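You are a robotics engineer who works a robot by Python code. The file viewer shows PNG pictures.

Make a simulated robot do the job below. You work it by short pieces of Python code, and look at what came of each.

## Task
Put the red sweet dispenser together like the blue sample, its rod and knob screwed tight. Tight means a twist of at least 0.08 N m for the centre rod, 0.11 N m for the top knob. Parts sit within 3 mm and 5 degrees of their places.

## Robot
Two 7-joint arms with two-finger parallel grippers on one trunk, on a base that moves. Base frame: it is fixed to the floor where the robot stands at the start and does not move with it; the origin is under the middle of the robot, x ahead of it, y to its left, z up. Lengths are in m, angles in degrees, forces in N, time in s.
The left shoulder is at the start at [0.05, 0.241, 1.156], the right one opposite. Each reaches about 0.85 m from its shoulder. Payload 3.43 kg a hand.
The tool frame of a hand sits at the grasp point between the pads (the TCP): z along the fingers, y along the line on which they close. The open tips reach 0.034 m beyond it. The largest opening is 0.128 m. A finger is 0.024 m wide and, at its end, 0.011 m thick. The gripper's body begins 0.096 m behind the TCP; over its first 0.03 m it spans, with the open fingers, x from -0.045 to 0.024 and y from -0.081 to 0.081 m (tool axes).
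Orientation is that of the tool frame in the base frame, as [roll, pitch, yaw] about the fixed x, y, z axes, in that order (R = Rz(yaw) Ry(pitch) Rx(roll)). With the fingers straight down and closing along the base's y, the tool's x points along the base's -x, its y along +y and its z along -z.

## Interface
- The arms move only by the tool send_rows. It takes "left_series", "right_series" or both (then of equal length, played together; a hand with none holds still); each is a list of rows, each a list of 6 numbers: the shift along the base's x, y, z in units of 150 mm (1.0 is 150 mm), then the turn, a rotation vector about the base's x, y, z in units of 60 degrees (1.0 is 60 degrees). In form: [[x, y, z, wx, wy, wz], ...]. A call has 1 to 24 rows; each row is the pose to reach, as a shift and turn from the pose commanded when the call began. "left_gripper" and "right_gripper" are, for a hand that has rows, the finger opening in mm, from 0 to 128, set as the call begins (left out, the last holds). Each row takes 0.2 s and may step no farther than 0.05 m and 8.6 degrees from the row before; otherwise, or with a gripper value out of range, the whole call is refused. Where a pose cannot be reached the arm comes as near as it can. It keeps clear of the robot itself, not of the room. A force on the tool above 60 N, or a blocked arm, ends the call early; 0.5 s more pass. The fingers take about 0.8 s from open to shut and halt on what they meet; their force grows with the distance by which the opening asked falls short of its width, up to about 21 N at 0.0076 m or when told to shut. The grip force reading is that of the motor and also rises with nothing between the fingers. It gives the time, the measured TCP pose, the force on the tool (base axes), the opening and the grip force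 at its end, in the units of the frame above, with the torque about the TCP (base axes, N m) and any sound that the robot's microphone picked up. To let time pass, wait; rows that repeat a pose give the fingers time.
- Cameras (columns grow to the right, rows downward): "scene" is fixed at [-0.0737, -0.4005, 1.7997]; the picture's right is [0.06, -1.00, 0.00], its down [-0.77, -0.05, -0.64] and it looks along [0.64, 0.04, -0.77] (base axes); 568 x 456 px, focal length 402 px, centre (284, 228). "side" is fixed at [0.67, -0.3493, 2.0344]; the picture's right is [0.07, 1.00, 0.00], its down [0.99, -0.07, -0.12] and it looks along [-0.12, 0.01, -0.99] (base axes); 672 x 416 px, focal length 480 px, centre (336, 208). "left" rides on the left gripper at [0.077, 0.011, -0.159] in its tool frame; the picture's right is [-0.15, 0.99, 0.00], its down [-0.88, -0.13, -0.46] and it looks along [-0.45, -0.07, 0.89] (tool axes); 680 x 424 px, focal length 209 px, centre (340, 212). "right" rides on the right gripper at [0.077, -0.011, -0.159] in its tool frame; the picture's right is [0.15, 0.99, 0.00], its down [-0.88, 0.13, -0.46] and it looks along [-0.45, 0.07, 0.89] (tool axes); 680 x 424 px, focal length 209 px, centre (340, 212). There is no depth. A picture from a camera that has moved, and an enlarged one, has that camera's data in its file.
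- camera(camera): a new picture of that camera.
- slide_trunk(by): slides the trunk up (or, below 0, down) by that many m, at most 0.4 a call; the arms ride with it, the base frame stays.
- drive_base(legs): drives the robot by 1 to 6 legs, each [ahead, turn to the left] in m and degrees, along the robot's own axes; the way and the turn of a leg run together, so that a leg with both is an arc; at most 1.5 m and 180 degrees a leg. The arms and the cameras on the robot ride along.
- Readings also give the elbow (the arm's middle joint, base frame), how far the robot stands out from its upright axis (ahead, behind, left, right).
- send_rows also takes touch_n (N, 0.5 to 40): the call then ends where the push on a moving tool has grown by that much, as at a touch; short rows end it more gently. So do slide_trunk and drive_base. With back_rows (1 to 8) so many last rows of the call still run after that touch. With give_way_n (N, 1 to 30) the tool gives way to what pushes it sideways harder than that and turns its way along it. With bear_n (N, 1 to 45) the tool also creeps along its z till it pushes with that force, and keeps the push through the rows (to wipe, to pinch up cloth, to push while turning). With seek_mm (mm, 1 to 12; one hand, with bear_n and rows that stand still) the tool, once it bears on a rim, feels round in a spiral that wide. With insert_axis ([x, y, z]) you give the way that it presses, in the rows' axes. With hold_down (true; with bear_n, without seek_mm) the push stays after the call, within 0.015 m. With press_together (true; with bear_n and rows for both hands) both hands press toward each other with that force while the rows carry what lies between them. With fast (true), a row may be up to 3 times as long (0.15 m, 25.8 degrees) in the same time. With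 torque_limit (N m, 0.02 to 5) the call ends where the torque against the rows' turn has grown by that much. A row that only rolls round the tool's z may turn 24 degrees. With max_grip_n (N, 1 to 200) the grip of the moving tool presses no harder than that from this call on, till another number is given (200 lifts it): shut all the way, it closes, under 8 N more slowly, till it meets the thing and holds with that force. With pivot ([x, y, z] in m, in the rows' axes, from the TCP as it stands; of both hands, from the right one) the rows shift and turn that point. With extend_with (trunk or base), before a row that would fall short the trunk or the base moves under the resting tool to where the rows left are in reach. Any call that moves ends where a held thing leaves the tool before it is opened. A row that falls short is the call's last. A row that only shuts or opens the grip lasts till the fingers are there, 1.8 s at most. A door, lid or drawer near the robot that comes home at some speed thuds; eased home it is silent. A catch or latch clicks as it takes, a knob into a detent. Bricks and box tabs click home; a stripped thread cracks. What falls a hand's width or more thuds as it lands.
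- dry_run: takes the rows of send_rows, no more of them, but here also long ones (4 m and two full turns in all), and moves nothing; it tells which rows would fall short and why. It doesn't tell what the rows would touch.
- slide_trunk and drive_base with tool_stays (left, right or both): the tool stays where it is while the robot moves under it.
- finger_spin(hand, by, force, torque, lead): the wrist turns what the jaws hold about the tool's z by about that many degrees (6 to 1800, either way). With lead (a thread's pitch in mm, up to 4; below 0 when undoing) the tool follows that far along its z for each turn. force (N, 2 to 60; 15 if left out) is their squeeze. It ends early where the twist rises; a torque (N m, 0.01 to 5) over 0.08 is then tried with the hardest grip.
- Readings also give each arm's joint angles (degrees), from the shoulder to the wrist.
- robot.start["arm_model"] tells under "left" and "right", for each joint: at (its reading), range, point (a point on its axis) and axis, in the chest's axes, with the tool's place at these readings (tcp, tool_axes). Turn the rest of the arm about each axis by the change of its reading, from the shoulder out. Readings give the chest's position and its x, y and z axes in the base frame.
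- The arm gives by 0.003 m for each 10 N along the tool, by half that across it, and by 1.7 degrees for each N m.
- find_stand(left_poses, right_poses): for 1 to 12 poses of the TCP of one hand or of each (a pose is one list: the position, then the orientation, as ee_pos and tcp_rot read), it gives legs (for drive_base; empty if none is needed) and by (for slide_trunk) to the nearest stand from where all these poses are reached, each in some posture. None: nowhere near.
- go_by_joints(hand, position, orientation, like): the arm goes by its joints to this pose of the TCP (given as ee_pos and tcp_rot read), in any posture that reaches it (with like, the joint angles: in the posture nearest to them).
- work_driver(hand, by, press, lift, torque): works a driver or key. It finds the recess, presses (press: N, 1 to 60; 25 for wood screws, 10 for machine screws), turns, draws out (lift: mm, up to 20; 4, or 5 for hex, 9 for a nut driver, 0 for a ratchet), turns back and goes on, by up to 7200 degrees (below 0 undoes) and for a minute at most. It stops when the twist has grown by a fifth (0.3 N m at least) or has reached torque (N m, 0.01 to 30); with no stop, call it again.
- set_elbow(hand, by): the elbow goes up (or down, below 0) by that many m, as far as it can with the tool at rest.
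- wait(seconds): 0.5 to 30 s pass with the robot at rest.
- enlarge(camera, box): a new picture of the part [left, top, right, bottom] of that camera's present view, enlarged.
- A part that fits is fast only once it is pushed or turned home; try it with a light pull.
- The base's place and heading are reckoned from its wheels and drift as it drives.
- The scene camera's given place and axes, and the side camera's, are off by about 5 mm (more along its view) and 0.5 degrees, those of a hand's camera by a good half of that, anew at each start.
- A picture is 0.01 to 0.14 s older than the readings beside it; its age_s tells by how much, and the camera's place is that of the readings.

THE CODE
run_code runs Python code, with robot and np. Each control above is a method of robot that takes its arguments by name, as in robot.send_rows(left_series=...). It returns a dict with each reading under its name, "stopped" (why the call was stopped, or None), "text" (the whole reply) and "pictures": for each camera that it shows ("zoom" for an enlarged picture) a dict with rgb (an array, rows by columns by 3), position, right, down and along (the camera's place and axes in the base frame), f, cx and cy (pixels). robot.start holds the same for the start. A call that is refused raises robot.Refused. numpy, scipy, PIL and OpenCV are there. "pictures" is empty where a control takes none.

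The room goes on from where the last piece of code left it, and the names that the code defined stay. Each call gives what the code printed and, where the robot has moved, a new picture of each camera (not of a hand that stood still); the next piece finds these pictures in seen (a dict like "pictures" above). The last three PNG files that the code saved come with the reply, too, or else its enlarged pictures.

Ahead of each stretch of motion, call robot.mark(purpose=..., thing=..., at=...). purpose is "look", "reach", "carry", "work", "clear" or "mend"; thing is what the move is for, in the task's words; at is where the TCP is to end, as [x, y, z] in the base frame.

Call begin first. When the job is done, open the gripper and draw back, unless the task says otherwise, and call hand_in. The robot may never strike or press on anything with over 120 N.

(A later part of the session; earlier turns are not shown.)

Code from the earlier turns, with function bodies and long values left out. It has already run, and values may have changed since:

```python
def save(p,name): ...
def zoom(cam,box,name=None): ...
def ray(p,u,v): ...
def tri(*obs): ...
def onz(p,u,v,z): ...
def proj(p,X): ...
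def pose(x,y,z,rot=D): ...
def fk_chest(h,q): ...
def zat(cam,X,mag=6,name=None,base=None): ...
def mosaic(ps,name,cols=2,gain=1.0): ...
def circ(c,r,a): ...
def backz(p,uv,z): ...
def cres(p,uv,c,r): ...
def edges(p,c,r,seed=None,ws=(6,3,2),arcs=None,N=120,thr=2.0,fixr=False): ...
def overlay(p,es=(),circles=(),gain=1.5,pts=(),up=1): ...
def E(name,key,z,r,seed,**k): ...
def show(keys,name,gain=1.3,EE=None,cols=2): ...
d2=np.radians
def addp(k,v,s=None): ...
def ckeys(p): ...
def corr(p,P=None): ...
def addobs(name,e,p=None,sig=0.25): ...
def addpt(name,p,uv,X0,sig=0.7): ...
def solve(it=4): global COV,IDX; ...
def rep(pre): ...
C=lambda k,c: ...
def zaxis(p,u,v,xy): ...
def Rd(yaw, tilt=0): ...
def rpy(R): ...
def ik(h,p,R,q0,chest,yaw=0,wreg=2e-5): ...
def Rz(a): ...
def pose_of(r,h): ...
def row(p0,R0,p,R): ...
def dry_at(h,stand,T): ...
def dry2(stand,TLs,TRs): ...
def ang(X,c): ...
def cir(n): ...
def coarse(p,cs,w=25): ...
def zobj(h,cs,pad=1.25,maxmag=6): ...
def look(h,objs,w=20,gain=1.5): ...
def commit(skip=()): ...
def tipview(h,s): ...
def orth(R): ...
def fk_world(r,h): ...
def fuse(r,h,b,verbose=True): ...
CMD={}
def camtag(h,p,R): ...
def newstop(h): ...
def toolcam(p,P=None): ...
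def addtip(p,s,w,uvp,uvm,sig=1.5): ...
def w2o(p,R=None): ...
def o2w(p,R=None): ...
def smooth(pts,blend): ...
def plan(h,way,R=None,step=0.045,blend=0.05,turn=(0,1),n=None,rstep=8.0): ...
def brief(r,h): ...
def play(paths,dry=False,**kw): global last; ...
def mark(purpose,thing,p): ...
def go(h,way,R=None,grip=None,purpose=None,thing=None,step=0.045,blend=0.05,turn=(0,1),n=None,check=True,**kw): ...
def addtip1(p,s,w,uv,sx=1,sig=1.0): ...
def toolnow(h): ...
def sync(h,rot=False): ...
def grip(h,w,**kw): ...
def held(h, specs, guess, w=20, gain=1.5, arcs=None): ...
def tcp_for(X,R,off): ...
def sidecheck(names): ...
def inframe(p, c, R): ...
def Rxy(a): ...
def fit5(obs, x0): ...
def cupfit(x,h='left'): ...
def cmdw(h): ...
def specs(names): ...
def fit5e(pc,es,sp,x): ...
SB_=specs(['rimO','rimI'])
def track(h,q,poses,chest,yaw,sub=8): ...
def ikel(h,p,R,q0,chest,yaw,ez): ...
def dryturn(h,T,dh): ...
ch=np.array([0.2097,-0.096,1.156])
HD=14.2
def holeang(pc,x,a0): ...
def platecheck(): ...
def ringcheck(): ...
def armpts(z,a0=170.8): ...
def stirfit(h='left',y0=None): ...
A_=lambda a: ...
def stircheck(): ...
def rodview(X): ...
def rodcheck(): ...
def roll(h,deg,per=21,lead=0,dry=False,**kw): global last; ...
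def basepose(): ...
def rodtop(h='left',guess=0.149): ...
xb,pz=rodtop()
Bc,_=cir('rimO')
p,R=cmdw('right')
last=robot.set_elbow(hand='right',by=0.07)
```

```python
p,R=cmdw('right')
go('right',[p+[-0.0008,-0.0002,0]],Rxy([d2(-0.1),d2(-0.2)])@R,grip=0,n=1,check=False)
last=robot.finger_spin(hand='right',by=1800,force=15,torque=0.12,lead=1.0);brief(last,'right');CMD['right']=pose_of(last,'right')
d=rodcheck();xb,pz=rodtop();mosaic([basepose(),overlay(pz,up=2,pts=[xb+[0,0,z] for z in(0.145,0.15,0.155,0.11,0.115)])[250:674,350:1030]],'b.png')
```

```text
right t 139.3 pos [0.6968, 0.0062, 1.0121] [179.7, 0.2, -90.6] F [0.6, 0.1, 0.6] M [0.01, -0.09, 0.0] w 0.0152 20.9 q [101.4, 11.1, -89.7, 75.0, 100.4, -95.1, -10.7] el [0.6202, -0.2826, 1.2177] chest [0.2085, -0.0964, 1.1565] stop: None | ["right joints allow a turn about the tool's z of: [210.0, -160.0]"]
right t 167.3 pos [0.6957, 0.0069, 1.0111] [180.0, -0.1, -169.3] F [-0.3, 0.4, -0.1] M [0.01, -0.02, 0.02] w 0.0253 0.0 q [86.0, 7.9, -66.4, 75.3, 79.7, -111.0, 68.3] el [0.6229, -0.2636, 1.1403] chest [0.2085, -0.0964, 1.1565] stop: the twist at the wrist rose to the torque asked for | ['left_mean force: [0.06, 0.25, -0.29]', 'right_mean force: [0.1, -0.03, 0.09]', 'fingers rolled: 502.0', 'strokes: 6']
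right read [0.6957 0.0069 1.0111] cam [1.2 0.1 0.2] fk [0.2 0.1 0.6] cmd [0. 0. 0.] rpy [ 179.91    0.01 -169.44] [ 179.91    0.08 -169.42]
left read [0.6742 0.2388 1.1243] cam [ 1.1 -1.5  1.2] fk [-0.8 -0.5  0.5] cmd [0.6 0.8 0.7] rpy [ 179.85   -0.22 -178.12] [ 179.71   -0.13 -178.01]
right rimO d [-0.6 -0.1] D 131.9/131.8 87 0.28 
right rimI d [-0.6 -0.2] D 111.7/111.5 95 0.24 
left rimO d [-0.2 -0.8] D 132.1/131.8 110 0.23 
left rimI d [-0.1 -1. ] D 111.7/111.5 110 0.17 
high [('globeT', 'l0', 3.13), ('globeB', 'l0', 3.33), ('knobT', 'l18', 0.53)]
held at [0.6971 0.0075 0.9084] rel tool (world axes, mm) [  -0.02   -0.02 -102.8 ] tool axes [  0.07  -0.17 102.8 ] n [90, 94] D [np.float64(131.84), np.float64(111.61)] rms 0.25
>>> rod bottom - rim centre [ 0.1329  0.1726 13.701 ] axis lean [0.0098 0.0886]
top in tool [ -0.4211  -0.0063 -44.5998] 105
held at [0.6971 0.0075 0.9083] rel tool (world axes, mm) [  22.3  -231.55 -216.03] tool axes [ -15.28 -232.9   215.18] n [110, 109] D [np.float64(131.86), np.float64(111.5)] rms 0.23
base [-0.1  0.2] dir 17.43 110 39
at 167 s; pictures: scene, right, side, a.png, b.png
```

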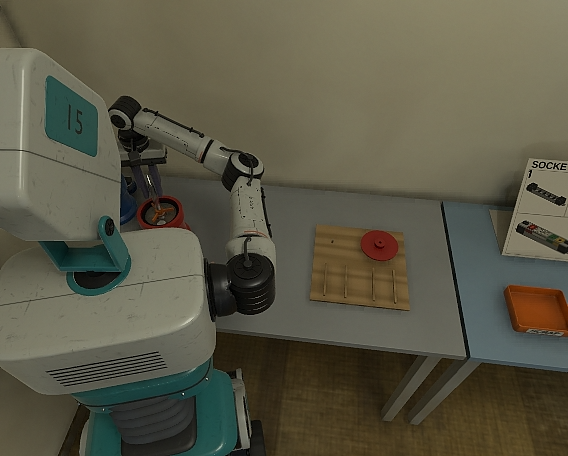

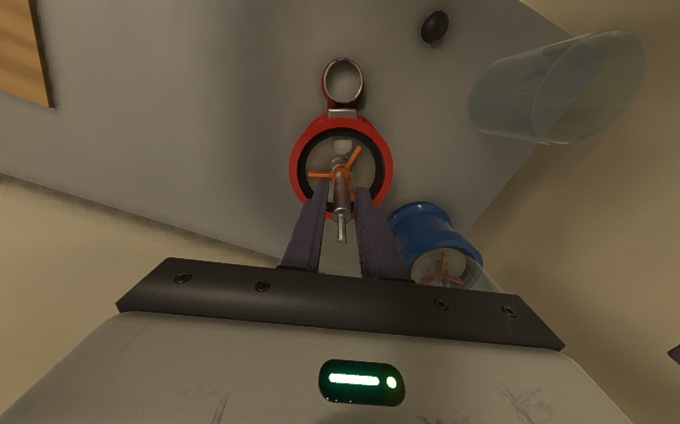

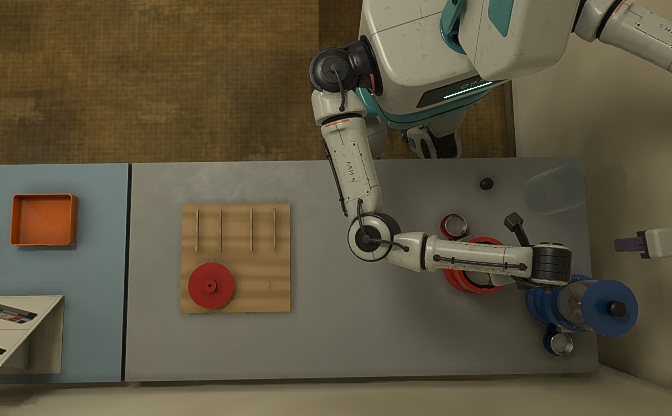

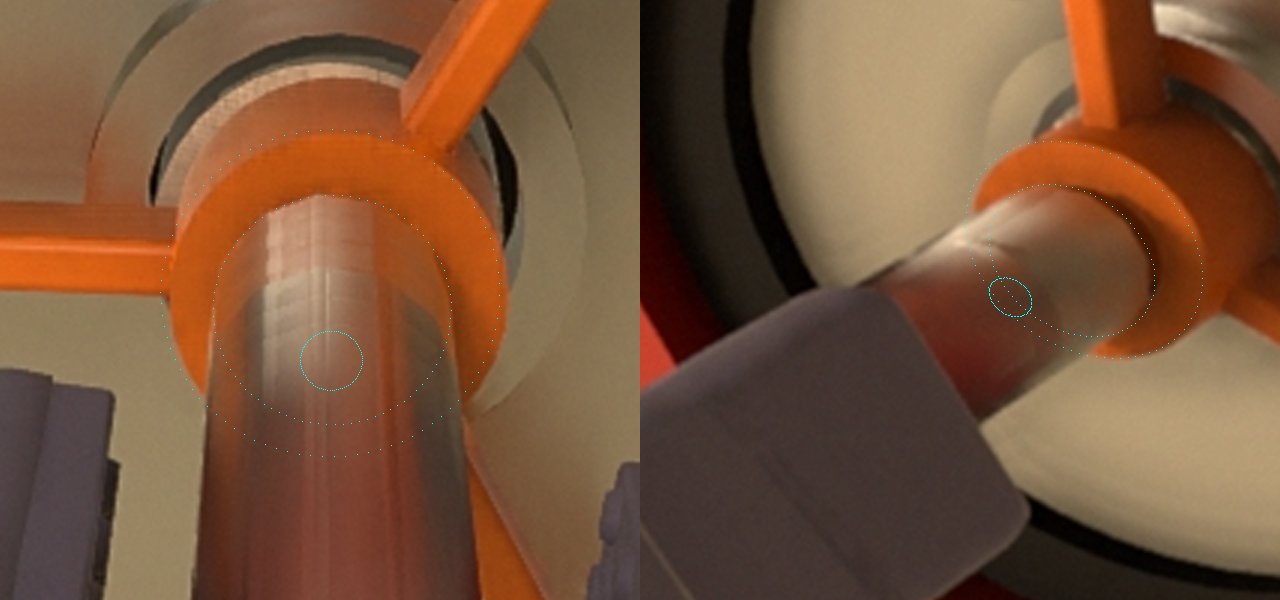

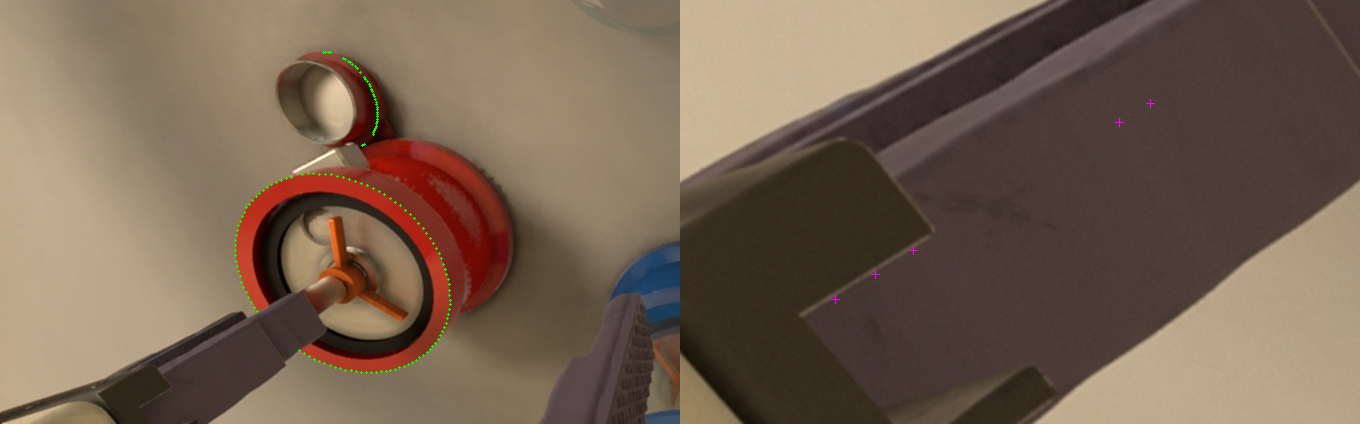

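```python
ref=zoom('right',[284,170,397,241])
p,R=cmdw('right');mark('work','centre rod',p);grip('right',0)
y0=last['right_joint angles'][6]
roll('right',14,per=1.0,torque_limit=0.12)
print('turned',last['right_joint angles'][6]-y0)
r=robot.camera(camera='right');print([k for k in r])
ms=[robot.camera(camera='right').get('right_moment') for i in range(8)];print(ms)
now=zoom('right',[284,170,397,241]);mosaic([overlay(ref),overlay(now)],'a.png')
```

```text
right t 167.9 pos [0.6958, 0.0068, 1.0111] [179.9, -0.1, -169.3] F [0.2, -0.1, 0.1] M [0.02, -0.01, 0.0] w 0.0152 21.2 q [86.0, 7.9, -66.4, 75.3, 79.7, -111.0, 68.3] el [0.6229, -0.2636, 1.1403] chest [0.2085, -0.0965, 1.1565] stop: None | ['left_mean force: [-0.17, 0.35, -0.32]', 'right_mean force: [0.06, 0.01, 0.09]', "right joints allow a turn about the tool's z of: [100.0, -240.0]"]
right t 168.8 pos [0.6958, 0.0068, 1.0111] [-180.0, 0.0, -170.3] F [0.1, 0.5, 0.1] M [0.01, -0.05, -0.1] w 0.0152 21.0 q [86.3, 8.1, -67.3, 75.3, 80.3, -110.4, 69.2] el [0.6228, -0.2674, 1.1464] chest [0.2094, -0.0961, 1.1579] stop: stopped in row 3 (right hand): the torque grew by the amount asked; the commanded pose is now the measured one | ["right joints allow a turn about the tool's z of: [100.0, -240.0]", 'stopped in row 3 (right hand): the torque grew by the amount asked; the commanded pose is now the measured one']
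turned 0.9000000000000057
['stopped', 'text', 'taken', 'pictures']
[None, None, None, None, None, None, None, None]
at 169 s; pictures: scene, right, side, a.png
```

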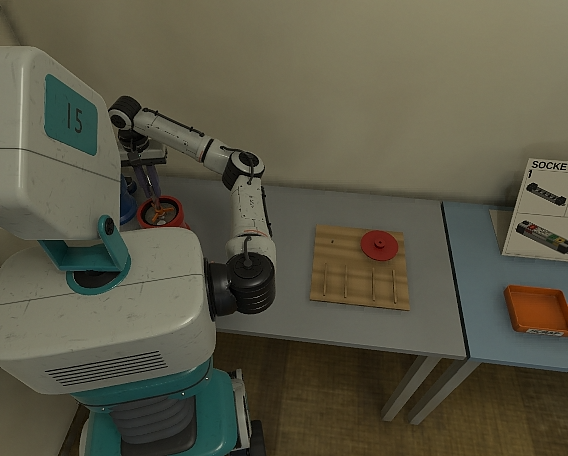

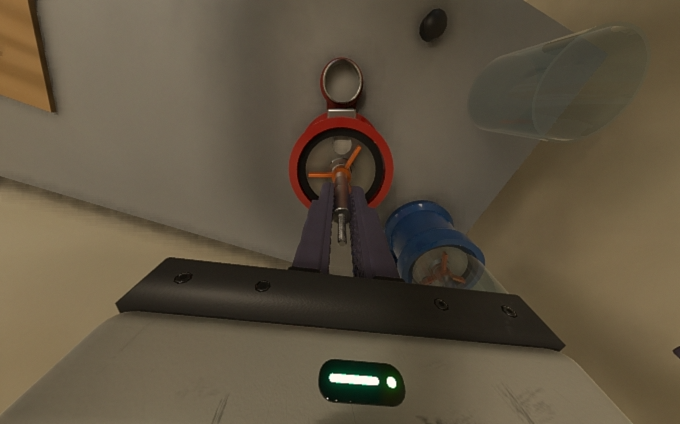

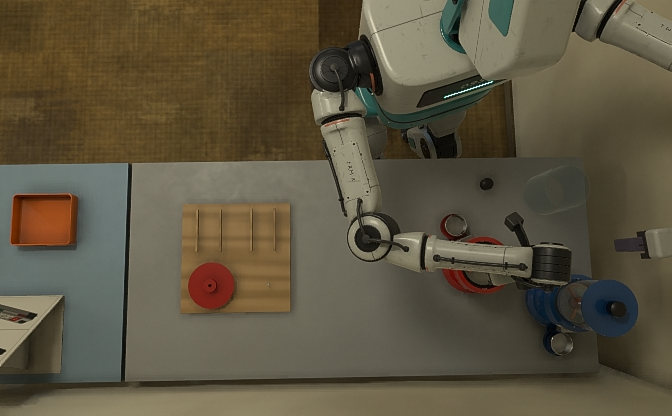

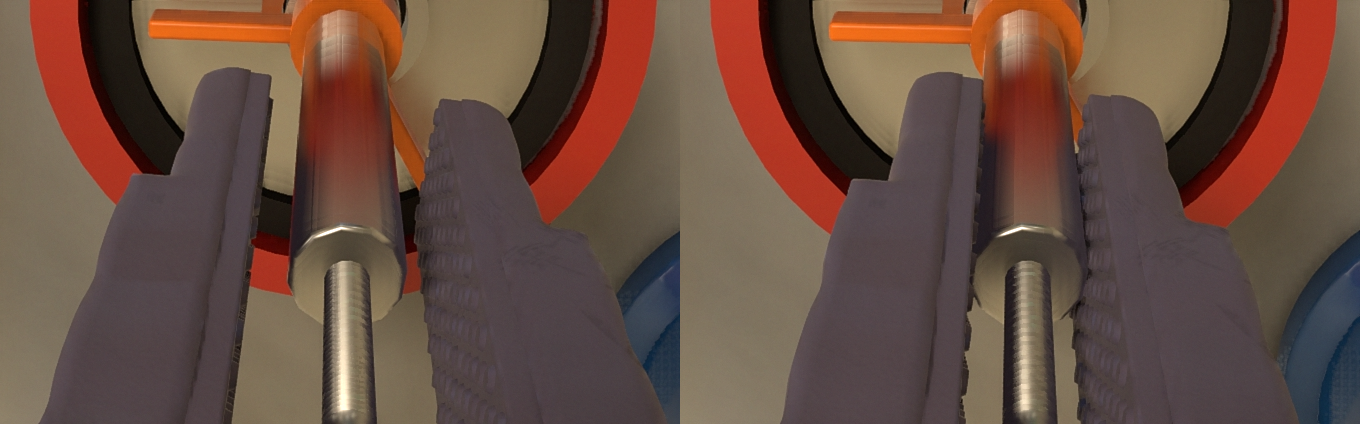

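```python
mosaic([overlay(q,up=5)[1050:1700,1380:2100] for q in(ref,now)],'a.png')
ms=[]
for i in range(3):
    last=robot.wait(seconds=0.5);ms.append(last['right_moment'])
print(ms,last['right_joint angles'])
```

```text
[[0.02, -0.03, -0.11], [-0.01, -0.01, -0.1], [-0.07, -0.02, -0.15]] [86.3, 8.1, -67.3, 75.3, 80.3, -110.4, 69.2]
at 170 s; pictures: scene, side, a.png
```

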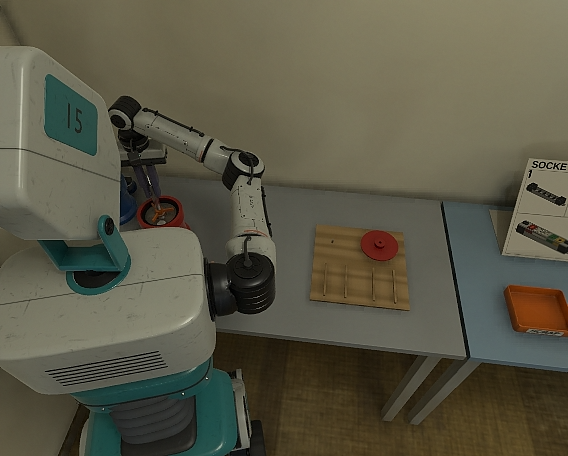

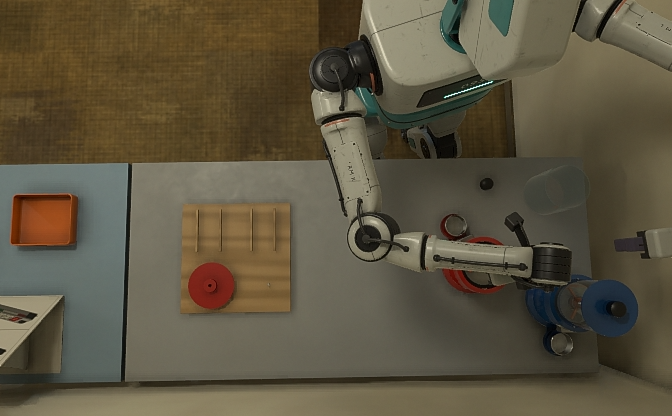

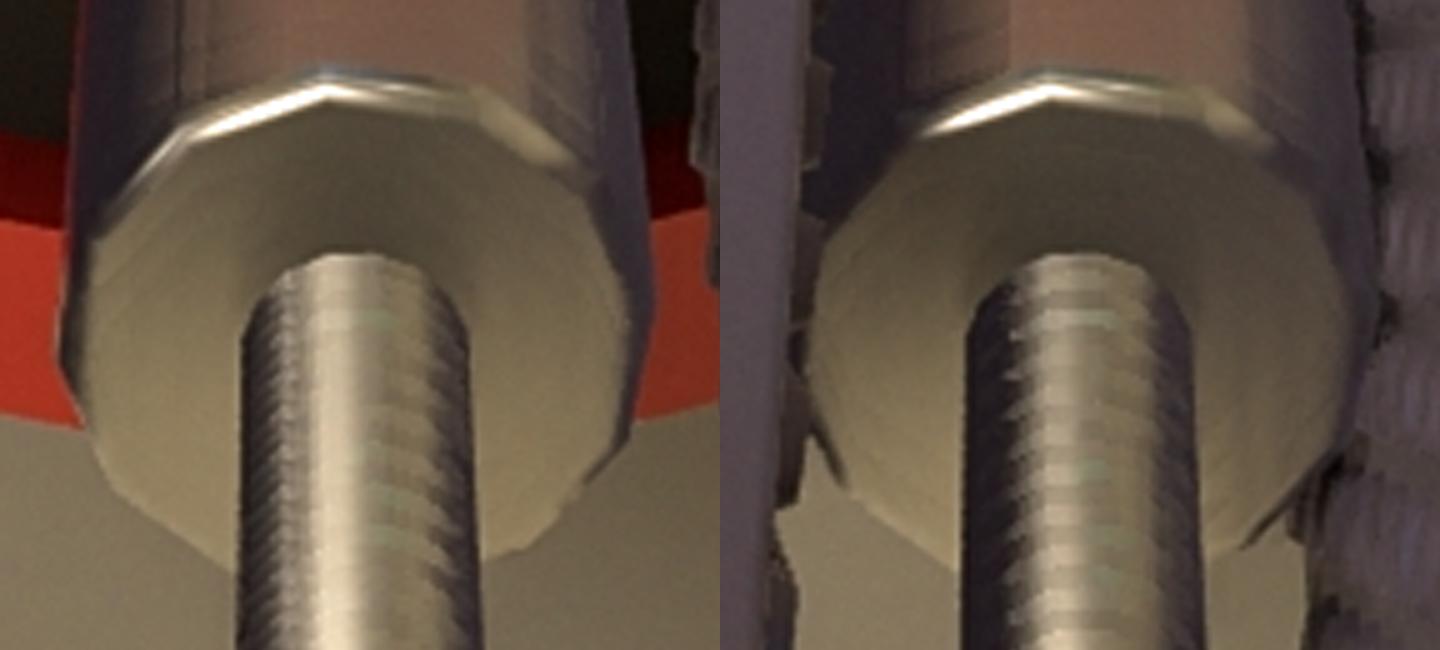

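```python
newstop('right');sync('right',rot=True);p,R=cmdw('right');mark('clear','centre rod',p);grip('right',46)
c,_=cir('lidD');SL=specs(['lidD','lidH','lidB'])
go('right',[p+R@[0.04,0,-0.015]],purpose='clear',thing='centre rod',step=0.03)
p,R=cmdw('right')
go('right',[p+[-0.005,-0.06,0],[c[0],c[1],0.95],c+[0,0,0.034+0.018]],Rd(5),purpose='reach',thing='red lid',blend=0.07,step=0.048)
newstop('right');x,im,_,_=held('right',SL,c);look('right',['lid'],w=15)
newstop('left');look('left',['base'],w=10);commit();xb,pz=rodtop()
mosaic([im,overlay(pz,up=2,pts=[xb+[0,0,z] for z in(0.145,0.15,0.155,0.11,0.115)])[250:674,350:1030]],'a.png')
g,_=cir('globeT');print(g)
for yw,tl in[(80,32),(105,32)]:
    Rg=Rd(yw,tl);pg=g-[0,0,0.025]
    print(yw,tl);track('left',last['left_joint angles'],[(pg-Rg@[0,0,0.10],Rg),(pg,Rg),(pg+[0.02,-0.03,0.15],Rd(yw-20,tl)),([0.63,0.09,1.19],Rd(40,tl)),([0.697,0.007,1.19],Rd(20,tl)),([0.697,0.007,1.005],Rd(20,tl))],ch,HD,sub=10)
```

```text
right read [0.6958 0.0068 1.0111] cam [-0.1 -1.1 -0. ] fk [ 1.1  0.3 -0.1] cmd [0. 0. 0.] rpy [ 179.94    0.05 -170.17] [-179.97    0.01 -170.25]
right t 171.1 pos [0.6958, 0.0069, 1.0111] [180.0, 0.0, -170.2] F [0.0, -0.5, 0.1] M [-0.01, 0.01, -0.01] w 0.0464 0.2 q [86.3, 8.1, -67.3, 75.3, 80.3, -110.4, 69.2] el [0.623, -0.2653, 1.1467] chest [0.2095, -0.096, 1.1579] stop: None | ['left_mean force: [0.22, -0.07, -0.25]', 'right_mean force: [0.07, 0.09, -0.09]', "right joints allow a turn about the tool's z of: [100.0, -240.0]"]
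2 rows: every row is in reach
right t 172.0 pos [0.6558, 0.0003, 1.0253] [179.9, 0.3, -170.2] F [0.5, 0.1, 0.1] M [0.02, 0.0, 0.02] w 0.0464 0.1 q [91.2, 11.6, -72.2, 85.4, 89.5, -107.9, 78.3] el [0.6262, -0.2849, 1.1693] chest [0.2091, -0.0958, 1.157] stop: None | ["right joints allow a turn about the tool's z of: [90.0, -250.0]"]
21 rows: every row is in reach
right t 176.7 pos [0.6954, -0.6566, 0.8502] [179.9, 0.2, -174.8] F [0.1, -0.7, 0.1] M [0.04, 0.02, -0.01] w 0.0464 0.1 q [71.2, 91.4, -85.6, 73.4, 94.9, -76.3, -9.5] el [0.4049, -0.6142, 1.1542] chest [0.2097, -0.0974, 1.1591] stop: None | ["right joints allow a turn about the tool's z of: [180.0, -160.0]"]
right read [ 0.6954 -0.6566  0.8502] cam [-0.6 -0.7  2. ] fk [ 0.2 -0.8  1.2] cmd [-0.2 -0.5  2.1] rpy [ 179.83    0.1  -174.75] [ 179.75    0.09 -174.87]
held at [ 0.6967 -0.6574  0.7999] rel tool (world axes, mm) [  0.3   -0.83 -51.07] tool axes [-0.12 -1.01 51.07] n [99, 120, 120] D [np.float64(115.69), np.float64(31.96), np.float64(8.69)] rms 0.21
right lidD d [ 0.3 -0.7] D 115.7/115.9 102 0.23 
right lidH d [ 0.2 -0.8] D 32.0/32.0 120 0.2 
right lidB d [ 0.2 -0.8] D 8.7/8.6 120 0.12 
left read [0.6744 0.238  1.1254] cam [ 1.  -0.8  0.4] fk [ 0.2 -1.  -0.2] cmd [ 0.4  1.6 -0.4] rpy [ 179.85   -0.22 -178.12] [ 179.73   -0.16 -178.12]
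left rimO d [ 0.4 -1.6] D 132.2/131.8 113 0.2 
left rimI d [ 0.4 -1.7] D 111.8/111.5 115 0.15 
high [('globeT', 'l0', 3.13), ('globeB', 'l0', 3.33), ('knobT', 'l18', 0.53)]
held at [0.6971 0.0075 0.9083] rel tool (world axes, mm) [  22.18 -231.28 -216.54] tool axes [ -15.21 -232.7   215.61] n [114, 114] D [np.float64(131.85), np.float64(111.51)] rms 0.21
[0.5283 0.227  0.9078]
80 32
[0.519 0.175 0.968] [ 108.   27. -105.  126.  -91.  106.  -19.] err 0.0000 el [0.433 0.336 1.24 ]
[0.528 0.227 0.883] [  99.   34. -115.  124. -108.   99.  -23.] err 0.0000 el [0.416 0.37  1.19 ]
[0.548 0.197 1.033] [109.  37. -93. 128. -96. 110. -48.] err 0.0000 el [0.396 0.376 1.239]
[0.63 0.09 1.19] [122.  17. -82.  98. -89. 112. -77.] err 0.0000 el [0.43  0.282 1.317]
[0.697 0.007 1.19 ] [119.   6. -81.  83. -95. 101. -99.] err 0.0000 el [0.458 0.227 1.31 ]
[0.697 0.007 1.005] [ 109.    8. -101.   99. -105.   83.  -81.] err 0.0000 el [0.479 0.243 1.254]
105 32
[0.542 0.176 0.968] [ 109.   22. -108.  109.  -81.  106.   -7.] err 0.0000 el [0.446 0.316 1.244]
[0.528 0.227 0.883] [ 100.   30. -116.  113.  -94.   99.   -8.] err 0.0000 el [0.431 0.353 1.196]
[0.548 0.197 1.033] [ 116.   29. -102.  116.  -84.  110.  -28.] err 0.0000 el [0.412 0.343 1.273]
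[0.63 0.09 1.19] [124.  17. -84.  98. -87. 110. -77.] err 0.0000 el [0.423 0.282 1.326]
[0.697 0.007 1.19 ] [121.   6. -84.  83. -92.  99. -98.] err 0.0000 el [0.452 0.227 1.319]
[0.697 0.007 1.005] [ 111.    7. -103.   99. -103.   81.  -81.] err 0.0000 el [0.476 0.241 1.262]
at 177 s; pictures: scene, right, side, a.png
```

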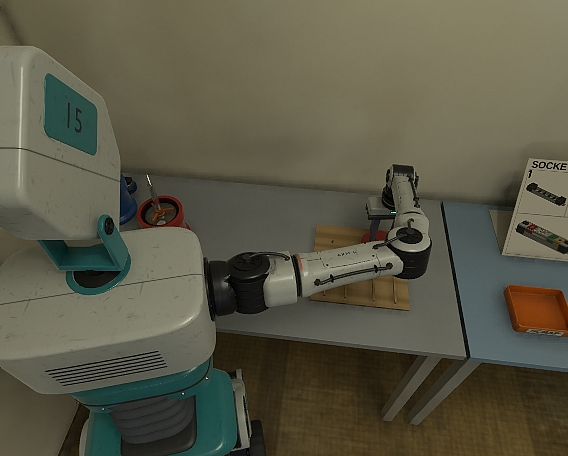

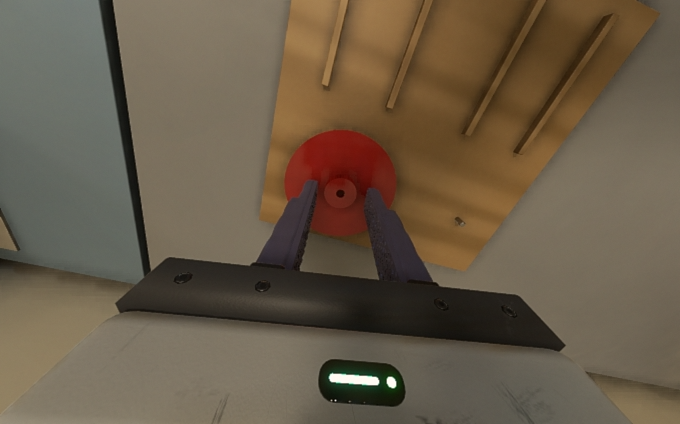

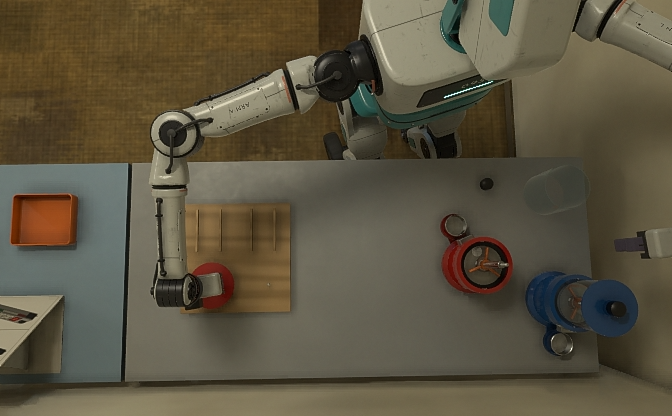

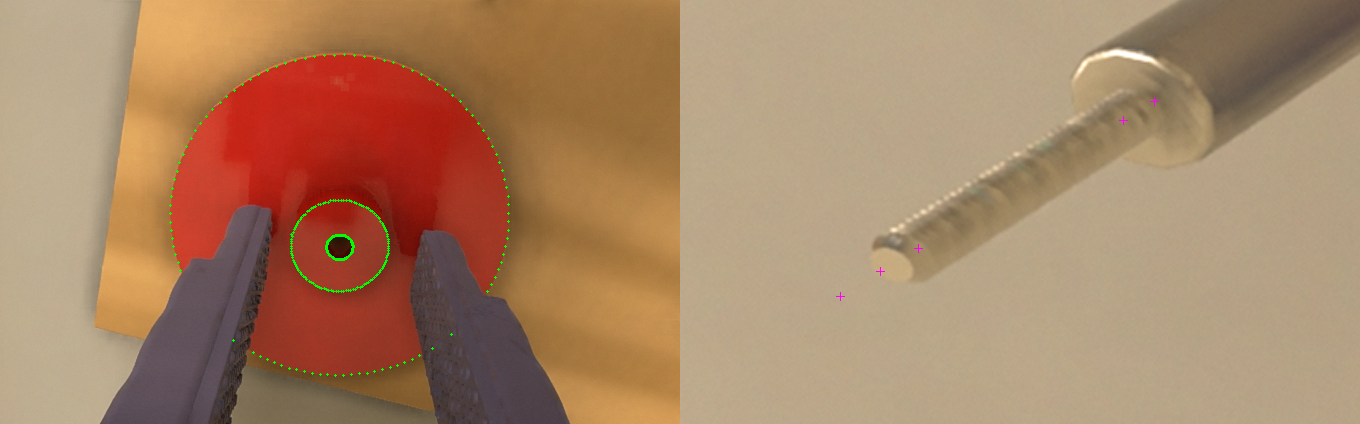

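```python
sync('left');Rg=Rd(105,32);pg=g-[0,0,0.025]
P=plan('left',[[0.59,0.15,1.06],pg-Rg@[0,0,0.085]],Rg,blend=0.06)
out=track('left',last['left_joint angles'],P[1::2],ch,HD,sub=2)
if max(o[2][1] for o in out)<0.38 and play({'left':P},dry=True):
    mark('reach','clear globe',o2w(P[-1][0]));play({'left':P},left_gripper=128)
    newstop('left');pz=corr(zobj('left',[(g,0.055),(g-[0,0,0.13],0.055)],pad=1.1))
    cs=[(g,0.0548),(g,0.0518),(g-[0,0,0.129],0.0548)]
    mosaic([overlay(pz,circles=cs,up=2,gain=1.8)],'a.png',cols=1)
```

```text
[0.669 0.233 1.121] [ 114.   31.  -91.   73.  -75.  106. -146.] err 0.0000 el [0.408 0.352 1.266]
[0.654 0.217 1.11 ] [ 113.   33.  -90.   82.  -77.  105. -129.] err 0.0000 el [0.403 0.359 1.263]
[0.632 0.194 1.093] [ 114.   33.  -92.   93.  -78.  104. -105.] err 0.0000 el [0.401 0.358 1.267]
[0.609 0.173 1.073] [115.  31. -95. 100. -79. 104. -82.] err 0.0000 el [0.408 0.348 1.273]
[0.587 0.162 1.046] [115.  28. -98. 106. -80. 104. -59.] err 0.0000 el [0.418 0.337 1.273]
[0.568 0.164 1.015] [ 114.   26. -103.  109.  -81.  104.  -40.] err 0.0000 el [0.428 0.329 1.267]
[0.553 0.174 0.983] [ 111.   24. -107.  110.  -82.  104.  -22.] err 0.0000 el [0.436 0.323 1.256]
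[0.543 0.181 0.962] [ 108.   24. -109.  110.  -83.  105.  -11.] err 0.0000 el [0.443 0.323 1.241]
[0.54  0.183 0.955] [ 107.   24. -109.  110.  -83.  105.   -7.] err 0.0000 el [0.445 0.323 1.236]
18 rows: every row is in reach
left t 180.6 pos [0.5396, 0.184, 0.9533] [179.6, 31.9, -75.1] F [0.2, 0.0, 0.7] M [0.0, 0.01, 0.0] w 0.128 0.0 q [114.0, 21.0, -117.1, 109.6, -78.1, 98.1, -8.6] el [0.4414, 0.3081, 1.2675] chest [0.2094, -0.0963, 1.1573] stop: None | ["left joints allow a turn about the tool's z of: [160.0, -190.0]"]
left read [0.5396 0.184  0.9533] cam [ 0.7 -0.8  1.3] fk [-0.1 -0.2  1.5] cmd [-0.  -0.8  1.6] rpy [179.61  31.78 -74.97] [179.71  31.82 -74.86]
at 181 s; pictures: scene, left, side, a.png
```

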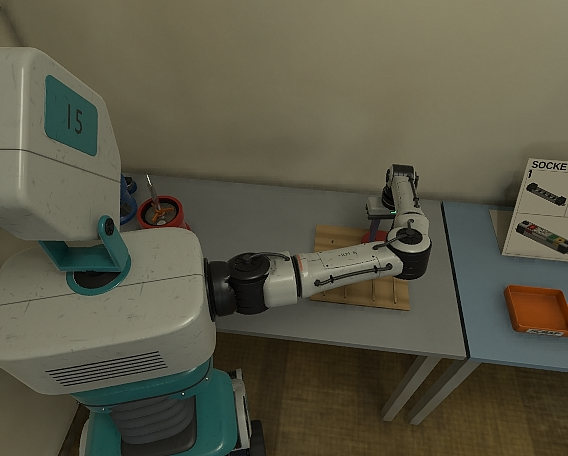

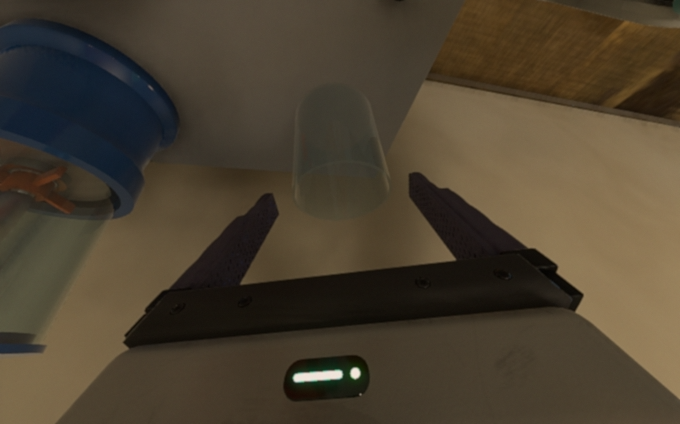

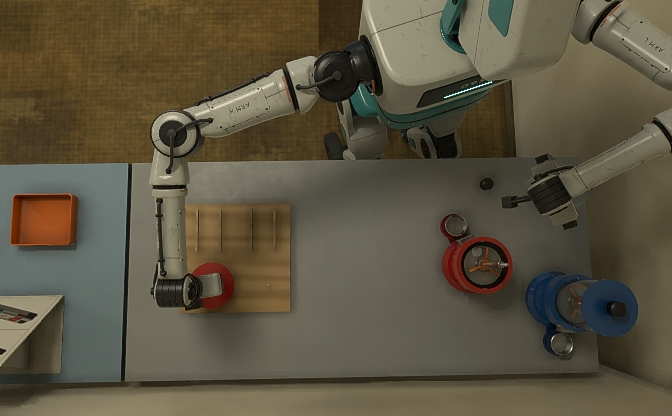

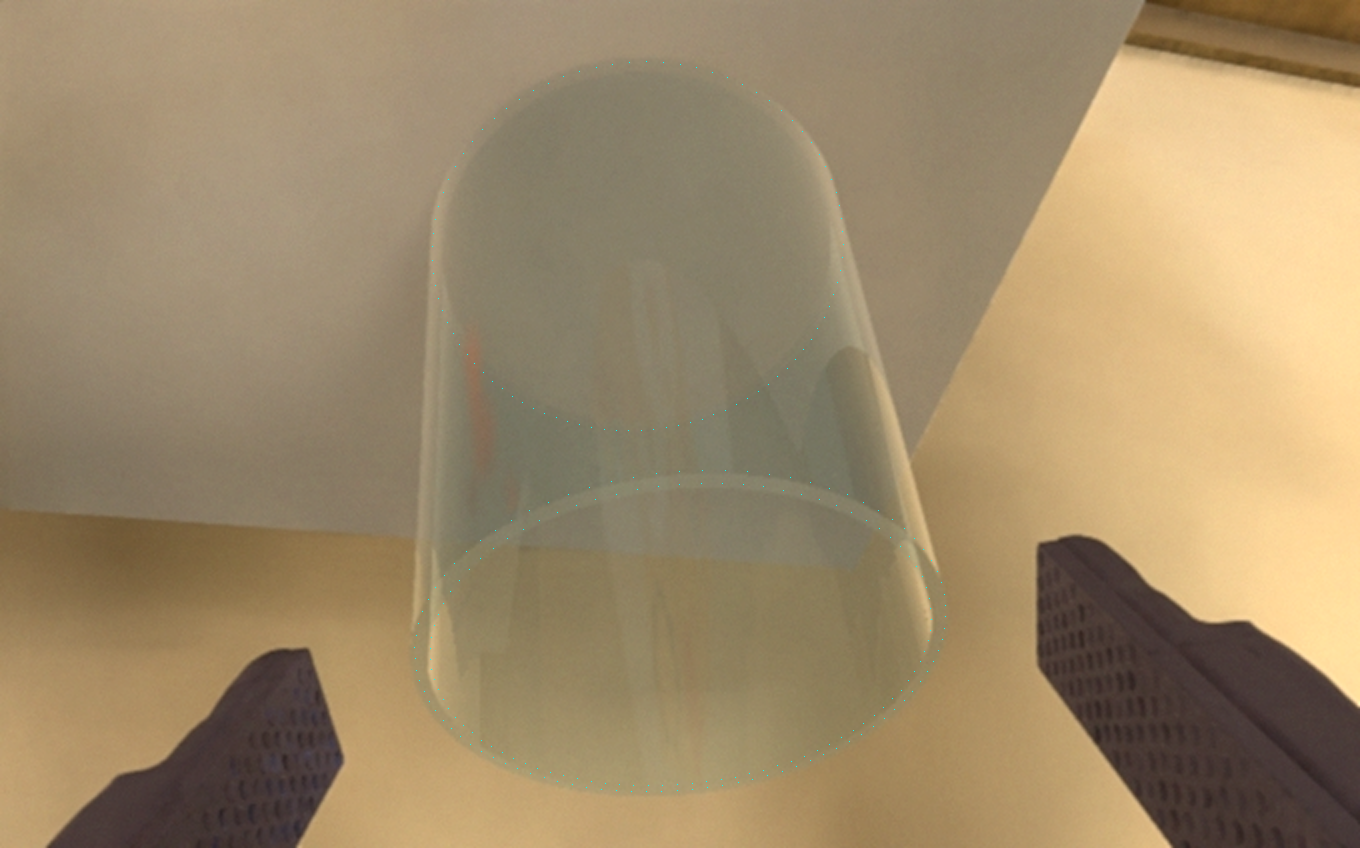

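```python
def avgzoom(h,cs,n=3,pad=1.1):
    ps=[zobj(h,cs,pad=pad) for i in range(n)];p=ps[0];p['rgb']=np.mean([np.asarray(q['rgb']).astype(float) for q in ps],0);return corr(p)
GH=0.130;GR=0.0548;GI=0.0515
def globefit(y,h='left',free=False):
    tt,RR=toolnow(h);ax=Rxy(y[3:])[:,2];pc=avgzoom(h,[(y[:3],0.055),(y[:3]-ax*0.13,0.06)])
    d=pc['position']-y[:3];az=np.degrees(np.arctan2(d[1],d[0]))
    sp=[(0,GR,None),(0,GI,None),(-GH,GR,[(az-65,az+65)])]
    for ws in[(3.5,2),(2,1.5)]:
        pf=inframe(pc,y[:3],Rxy(y[3:]));es=[edges(pf,[0,0,dz],r,ws=ws,arcs=a,thr=0.6,fixr=not free) for dz,r,a in sp]
        if free: print([(np.round(e['c']*1e3,1),round(e['r']*2000,2),e['n']) for e in es])
        y,rms=fit5([(pc,e['uv'],dz,r) for e,(dz,r,a) in zip(es,sp) if e],y)
    print('globe top',y[:3],'tilt',np.degrees(y[3:]),round(rms,2),'in tool',RR.T@(y[:3]-tt)*1e3,[e and e['n'] for e in es])
    return y,overlay(inframe(pc,y[:3],Rxy(y[3:])),es,gain=1.7)
yg,im=globefit(np.r_[g,0,0],free=True)
sync('left');pg=yg[:3]-[0,0,0.025]
go('left',[pg],purpose='reach',thing='clear globe',step=0.025)
newstop('left');yg2,im2=globefit(yg);tt,RR=toolnow('left');off=RR.T@(yg2[:3]-[0,0,0.025]-tt);print(off)
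if abs(off[1])<0.002 and abs(off[0])<0.003:
    grip('left',0);newstop('left');yg2,im2=globefit(yg2)
mosaic([im,im2],'a.png')
```

```text
[(array([0. , 1.6, 0. ]), np.float64(111.39), 114), (array([0. , 1.7, 0. ]), np.float64(104.9), 83), (array([   0.2,    0.4, -130. ]), np.float64(111.19), 38)]
[(array([ 0., -0.,  0.]), np.float64(109.55), 115), (array([-0.,  0.,  0.]), np.float64(103.12), 85), (array([  -0. ,    0.5, -130. ]), np.float64(110.4), 39)]
globe top [0.5291 0.2254 0.9101] tilt [-0.0402  0.0253] 0.29 in tool [-13.2769  -0.4333  59.8363] [115, 85, 39]
5 rows: every row is in reach
left t 182.0 pos [0.5292, 0.2243, 0.8853] [179.6, 31.9, -75.2] F [-0.2, -0.1, 0.0] M [-0.01, -0.01, 0.03] w 0.128 0.0 q [108.1, 25.5, -124.8, 112.2, -88.1, 91.2, -8.2] el [0.435, 0.3339, 1.2378] chest [0.2094, -0.0959, 1.1577] stop: None | ["left joints allow a turn about the tool's z of: [160.0, -180.0]"]
left read [0.5292 0.2243 0.8853] cam [-0.1 -0.   1.8] fk [-0.9  0.4  0.4] cmd [-0.6  0.8 -0.2] rpy [179.58  31.86 -75.17] [179.47  31.92 -75.2 ]
globe top [0.5289 0.2257 0.9104] tilt [0.0272 0.0338] 0.3 in tool [-13.9357   0.3114 -20.3535] [90, 110, 36]
[-0.0007  0.0002  0.0009]
left t 183.0 pos [0.5291, 0.2246, 0.8851] [179.6, 31.9, -75.2] F [-0.4, 0.1, -0.6] M [0.05, -0.05, 0.0] w 0.1093 21.1 q [108.2, 25.5, -124.8, 112.2, -88.2, 91.1, -8.1] el [0.435, 0.3339, 1.2378] chest [0.2094, -0.0958, 1.1577] stop: None | ['left_mean force: [0.08, 0.12, -0.26]', 'right_mean force: [0.1, -0.01, -0.13]', "left joints allow a turn about the tool's z of: [160.0, -180.0]"]
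left read [0.5291 0.2246 0.8851] cam [-0.2  0.1  1.9] fk [0.2 0.1 1. ] cmd [-0.5  0.5  0. ] rpy [179.62  31.86 -75.15] [179.76  31.83 -75.02]
globe top [0.5294 0.2257 0.9105] tilt [0.0301 0.0355] 0.29 in tool [-13.6726   0.0724 -20.5949] [79, 108, 38]
at 183 s; pictures: scene, left, side, a.png
```

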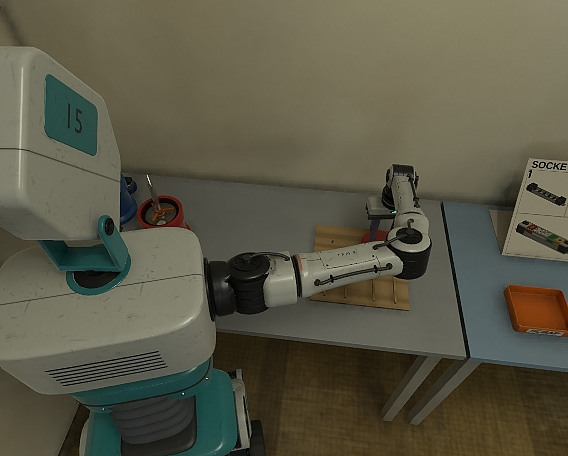

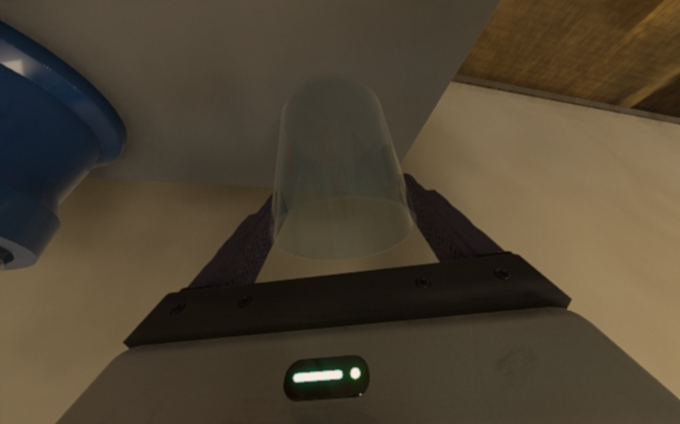

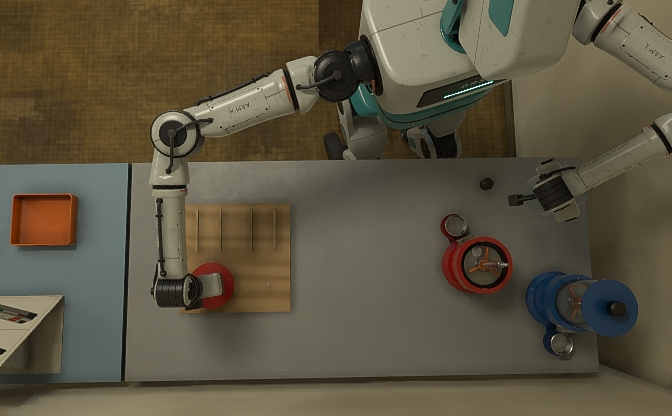

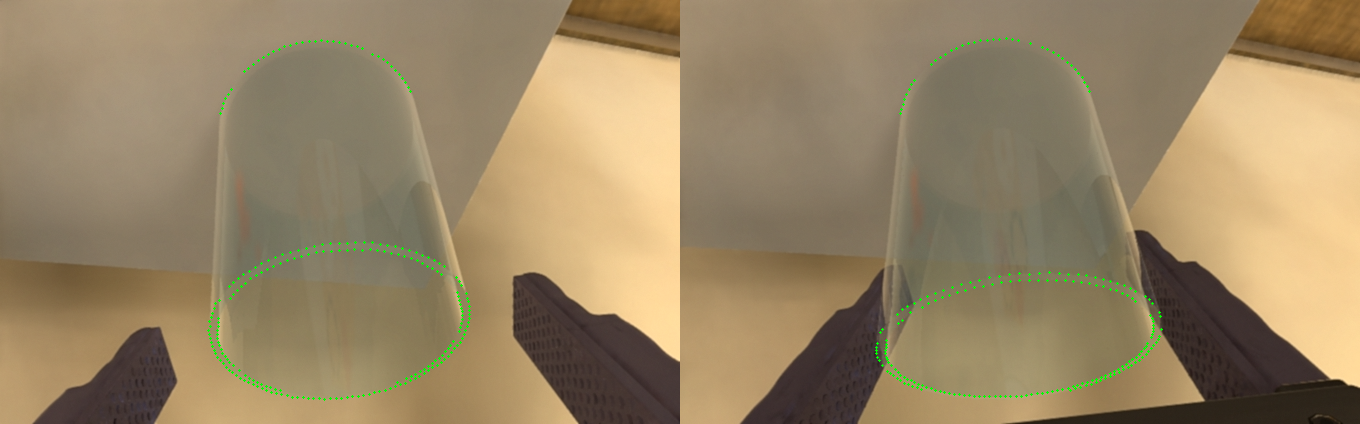

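```python
tt,RR=toolnow('left');globeT=RR.T@(yg2[:3]-tt);globeA=RR.T@Rxy(yg2[3:])[:,2]
def gguess():
    tt,RR=toolnow('left');a=RR@globeA;return np.r_[tt+RR@globeT,-a[1],a[0]]
p,R=cmdw('left')
go('left',[p+[0,0,0.02]],purpose='carry',thing='clear globe',step=0.008)
newstop('left');yg,im=globefit(gguess())
Bc,_=cir('rimO');Rp=Rz(-85)@R;pT=tcp_for(Bc+[0,0,0.131+0.014],Rp,globeT)
P=plan('left',[[0.56,0.17,1.06],[0.615,0.10,1.197],[pT[0],pT[1],1.197],pT],Rp,blend=0.04,n=24,turn=(0.1,0.7))
print(np.linalg.norm(np.diff([q for q,_ in P],axis=0),axis=1).max())
out=track('left',last['left_joint angles'],P[1::2],ch,HD,sub=2);play({'left':P},dry=True)
```

```text
4 rows: every row is in reach
left t 184.1 pos [0.5299, 0.2237, 0.9049] [179.6, 31.9, -75.2] F [0.6, 0.6, -1.7] M [-0.01, 0.01, 0.03] w 0.1093 21.5 q [110.4, 26.3, -123.3, 113.1, -86.1, 93.0, -9.0] el [0.4319, 0.3339, 1.2451] chest [0.2095, -0.0957, 1.1577] stop: None | ["left joints allow a turn about the tool's z of: [160.0, -180.0]"]
left read [0.5299 0.2237 0.9049] cam [-0.8 -0.6  0.6] fk [-1.6  0.3  1.1] cmd [-1.3  1.4  0.2] rpy [179.65  31.75 -75.12] [179.6   31.86 -75.16]
globe top [0.5295 0.2247 0.9301] tilt [-0.056  -0.0204] 0.29 in tool [-13.6773   0.106  -20.6642] [77, 107, 42]
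0.03338114278441929
[0.531 0.221 0.915] [ 111.   26. -122.  113.  -85.   94.   -9.] err 0.0000 el [0.43  0.335 1.25 ]
[0.537 0.21  0.946] [ 113.   26. -117.  112.  -82.   99.  -10.] err 0.0000 el [0.43  0.332 1.258]
[0.547 0.192 0.998] [ 118.   24. -113.  113.  -80.  102.  -18.] err 0.0000 el [0.424 0.321 1.285]
[0.561 0.169 1.059] [ 124.   23. -106.  113.  -79.  105.  -33.] err 0.0000 el [0.412 0.313 1.314]
[0.582 0.141 1.116] [128.  22. -99. 110. -79. 106. -49.] err 0.0000 el [0.403 0.302 1.334]
[0.605 0.112 1.171] [131.  20. -94. 103. -80. 105. -68.] err 0.0000 el [0.397 0.291 1.349]
[0.643 0.067 1.197] [130.  15. -90.  95. -83. 101. -85.] err 0.0000 el [0.41  0.268 1.351]
[0.686 0.018 1.191] [126.   9. -90.  87. -86.  94. -97.] err 0.0000 el [0.433 0.239 1.339]
[0.696 0.007 1.129] [122.   8. -95.  91. -90.  88. -92.] err 0.0000 el [0.449 0.235 1.32 ]
[0.696 0.007 1.073] [118.   8. -99.  96. -95.  84. -86.] err 0.0000 el [0.46  0.239 1.3  ]
[0.696 0.007 1.04 ] [ 116.    7. -102.   98.  -98.   81.  -83.] err 0.0000 el [0.466 0.239 1.288]
[0.696 0.007 1.029] [ 115.    7. -103.   98.  -99.   81.  -82.] err 0.0000 el [0.468 0.238 1.284]
24 rows: every row is in reach
at 184 s; pictures: scene, left, side, 524_zoom.png, 525_zoom.png, 526_zoom.png
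```

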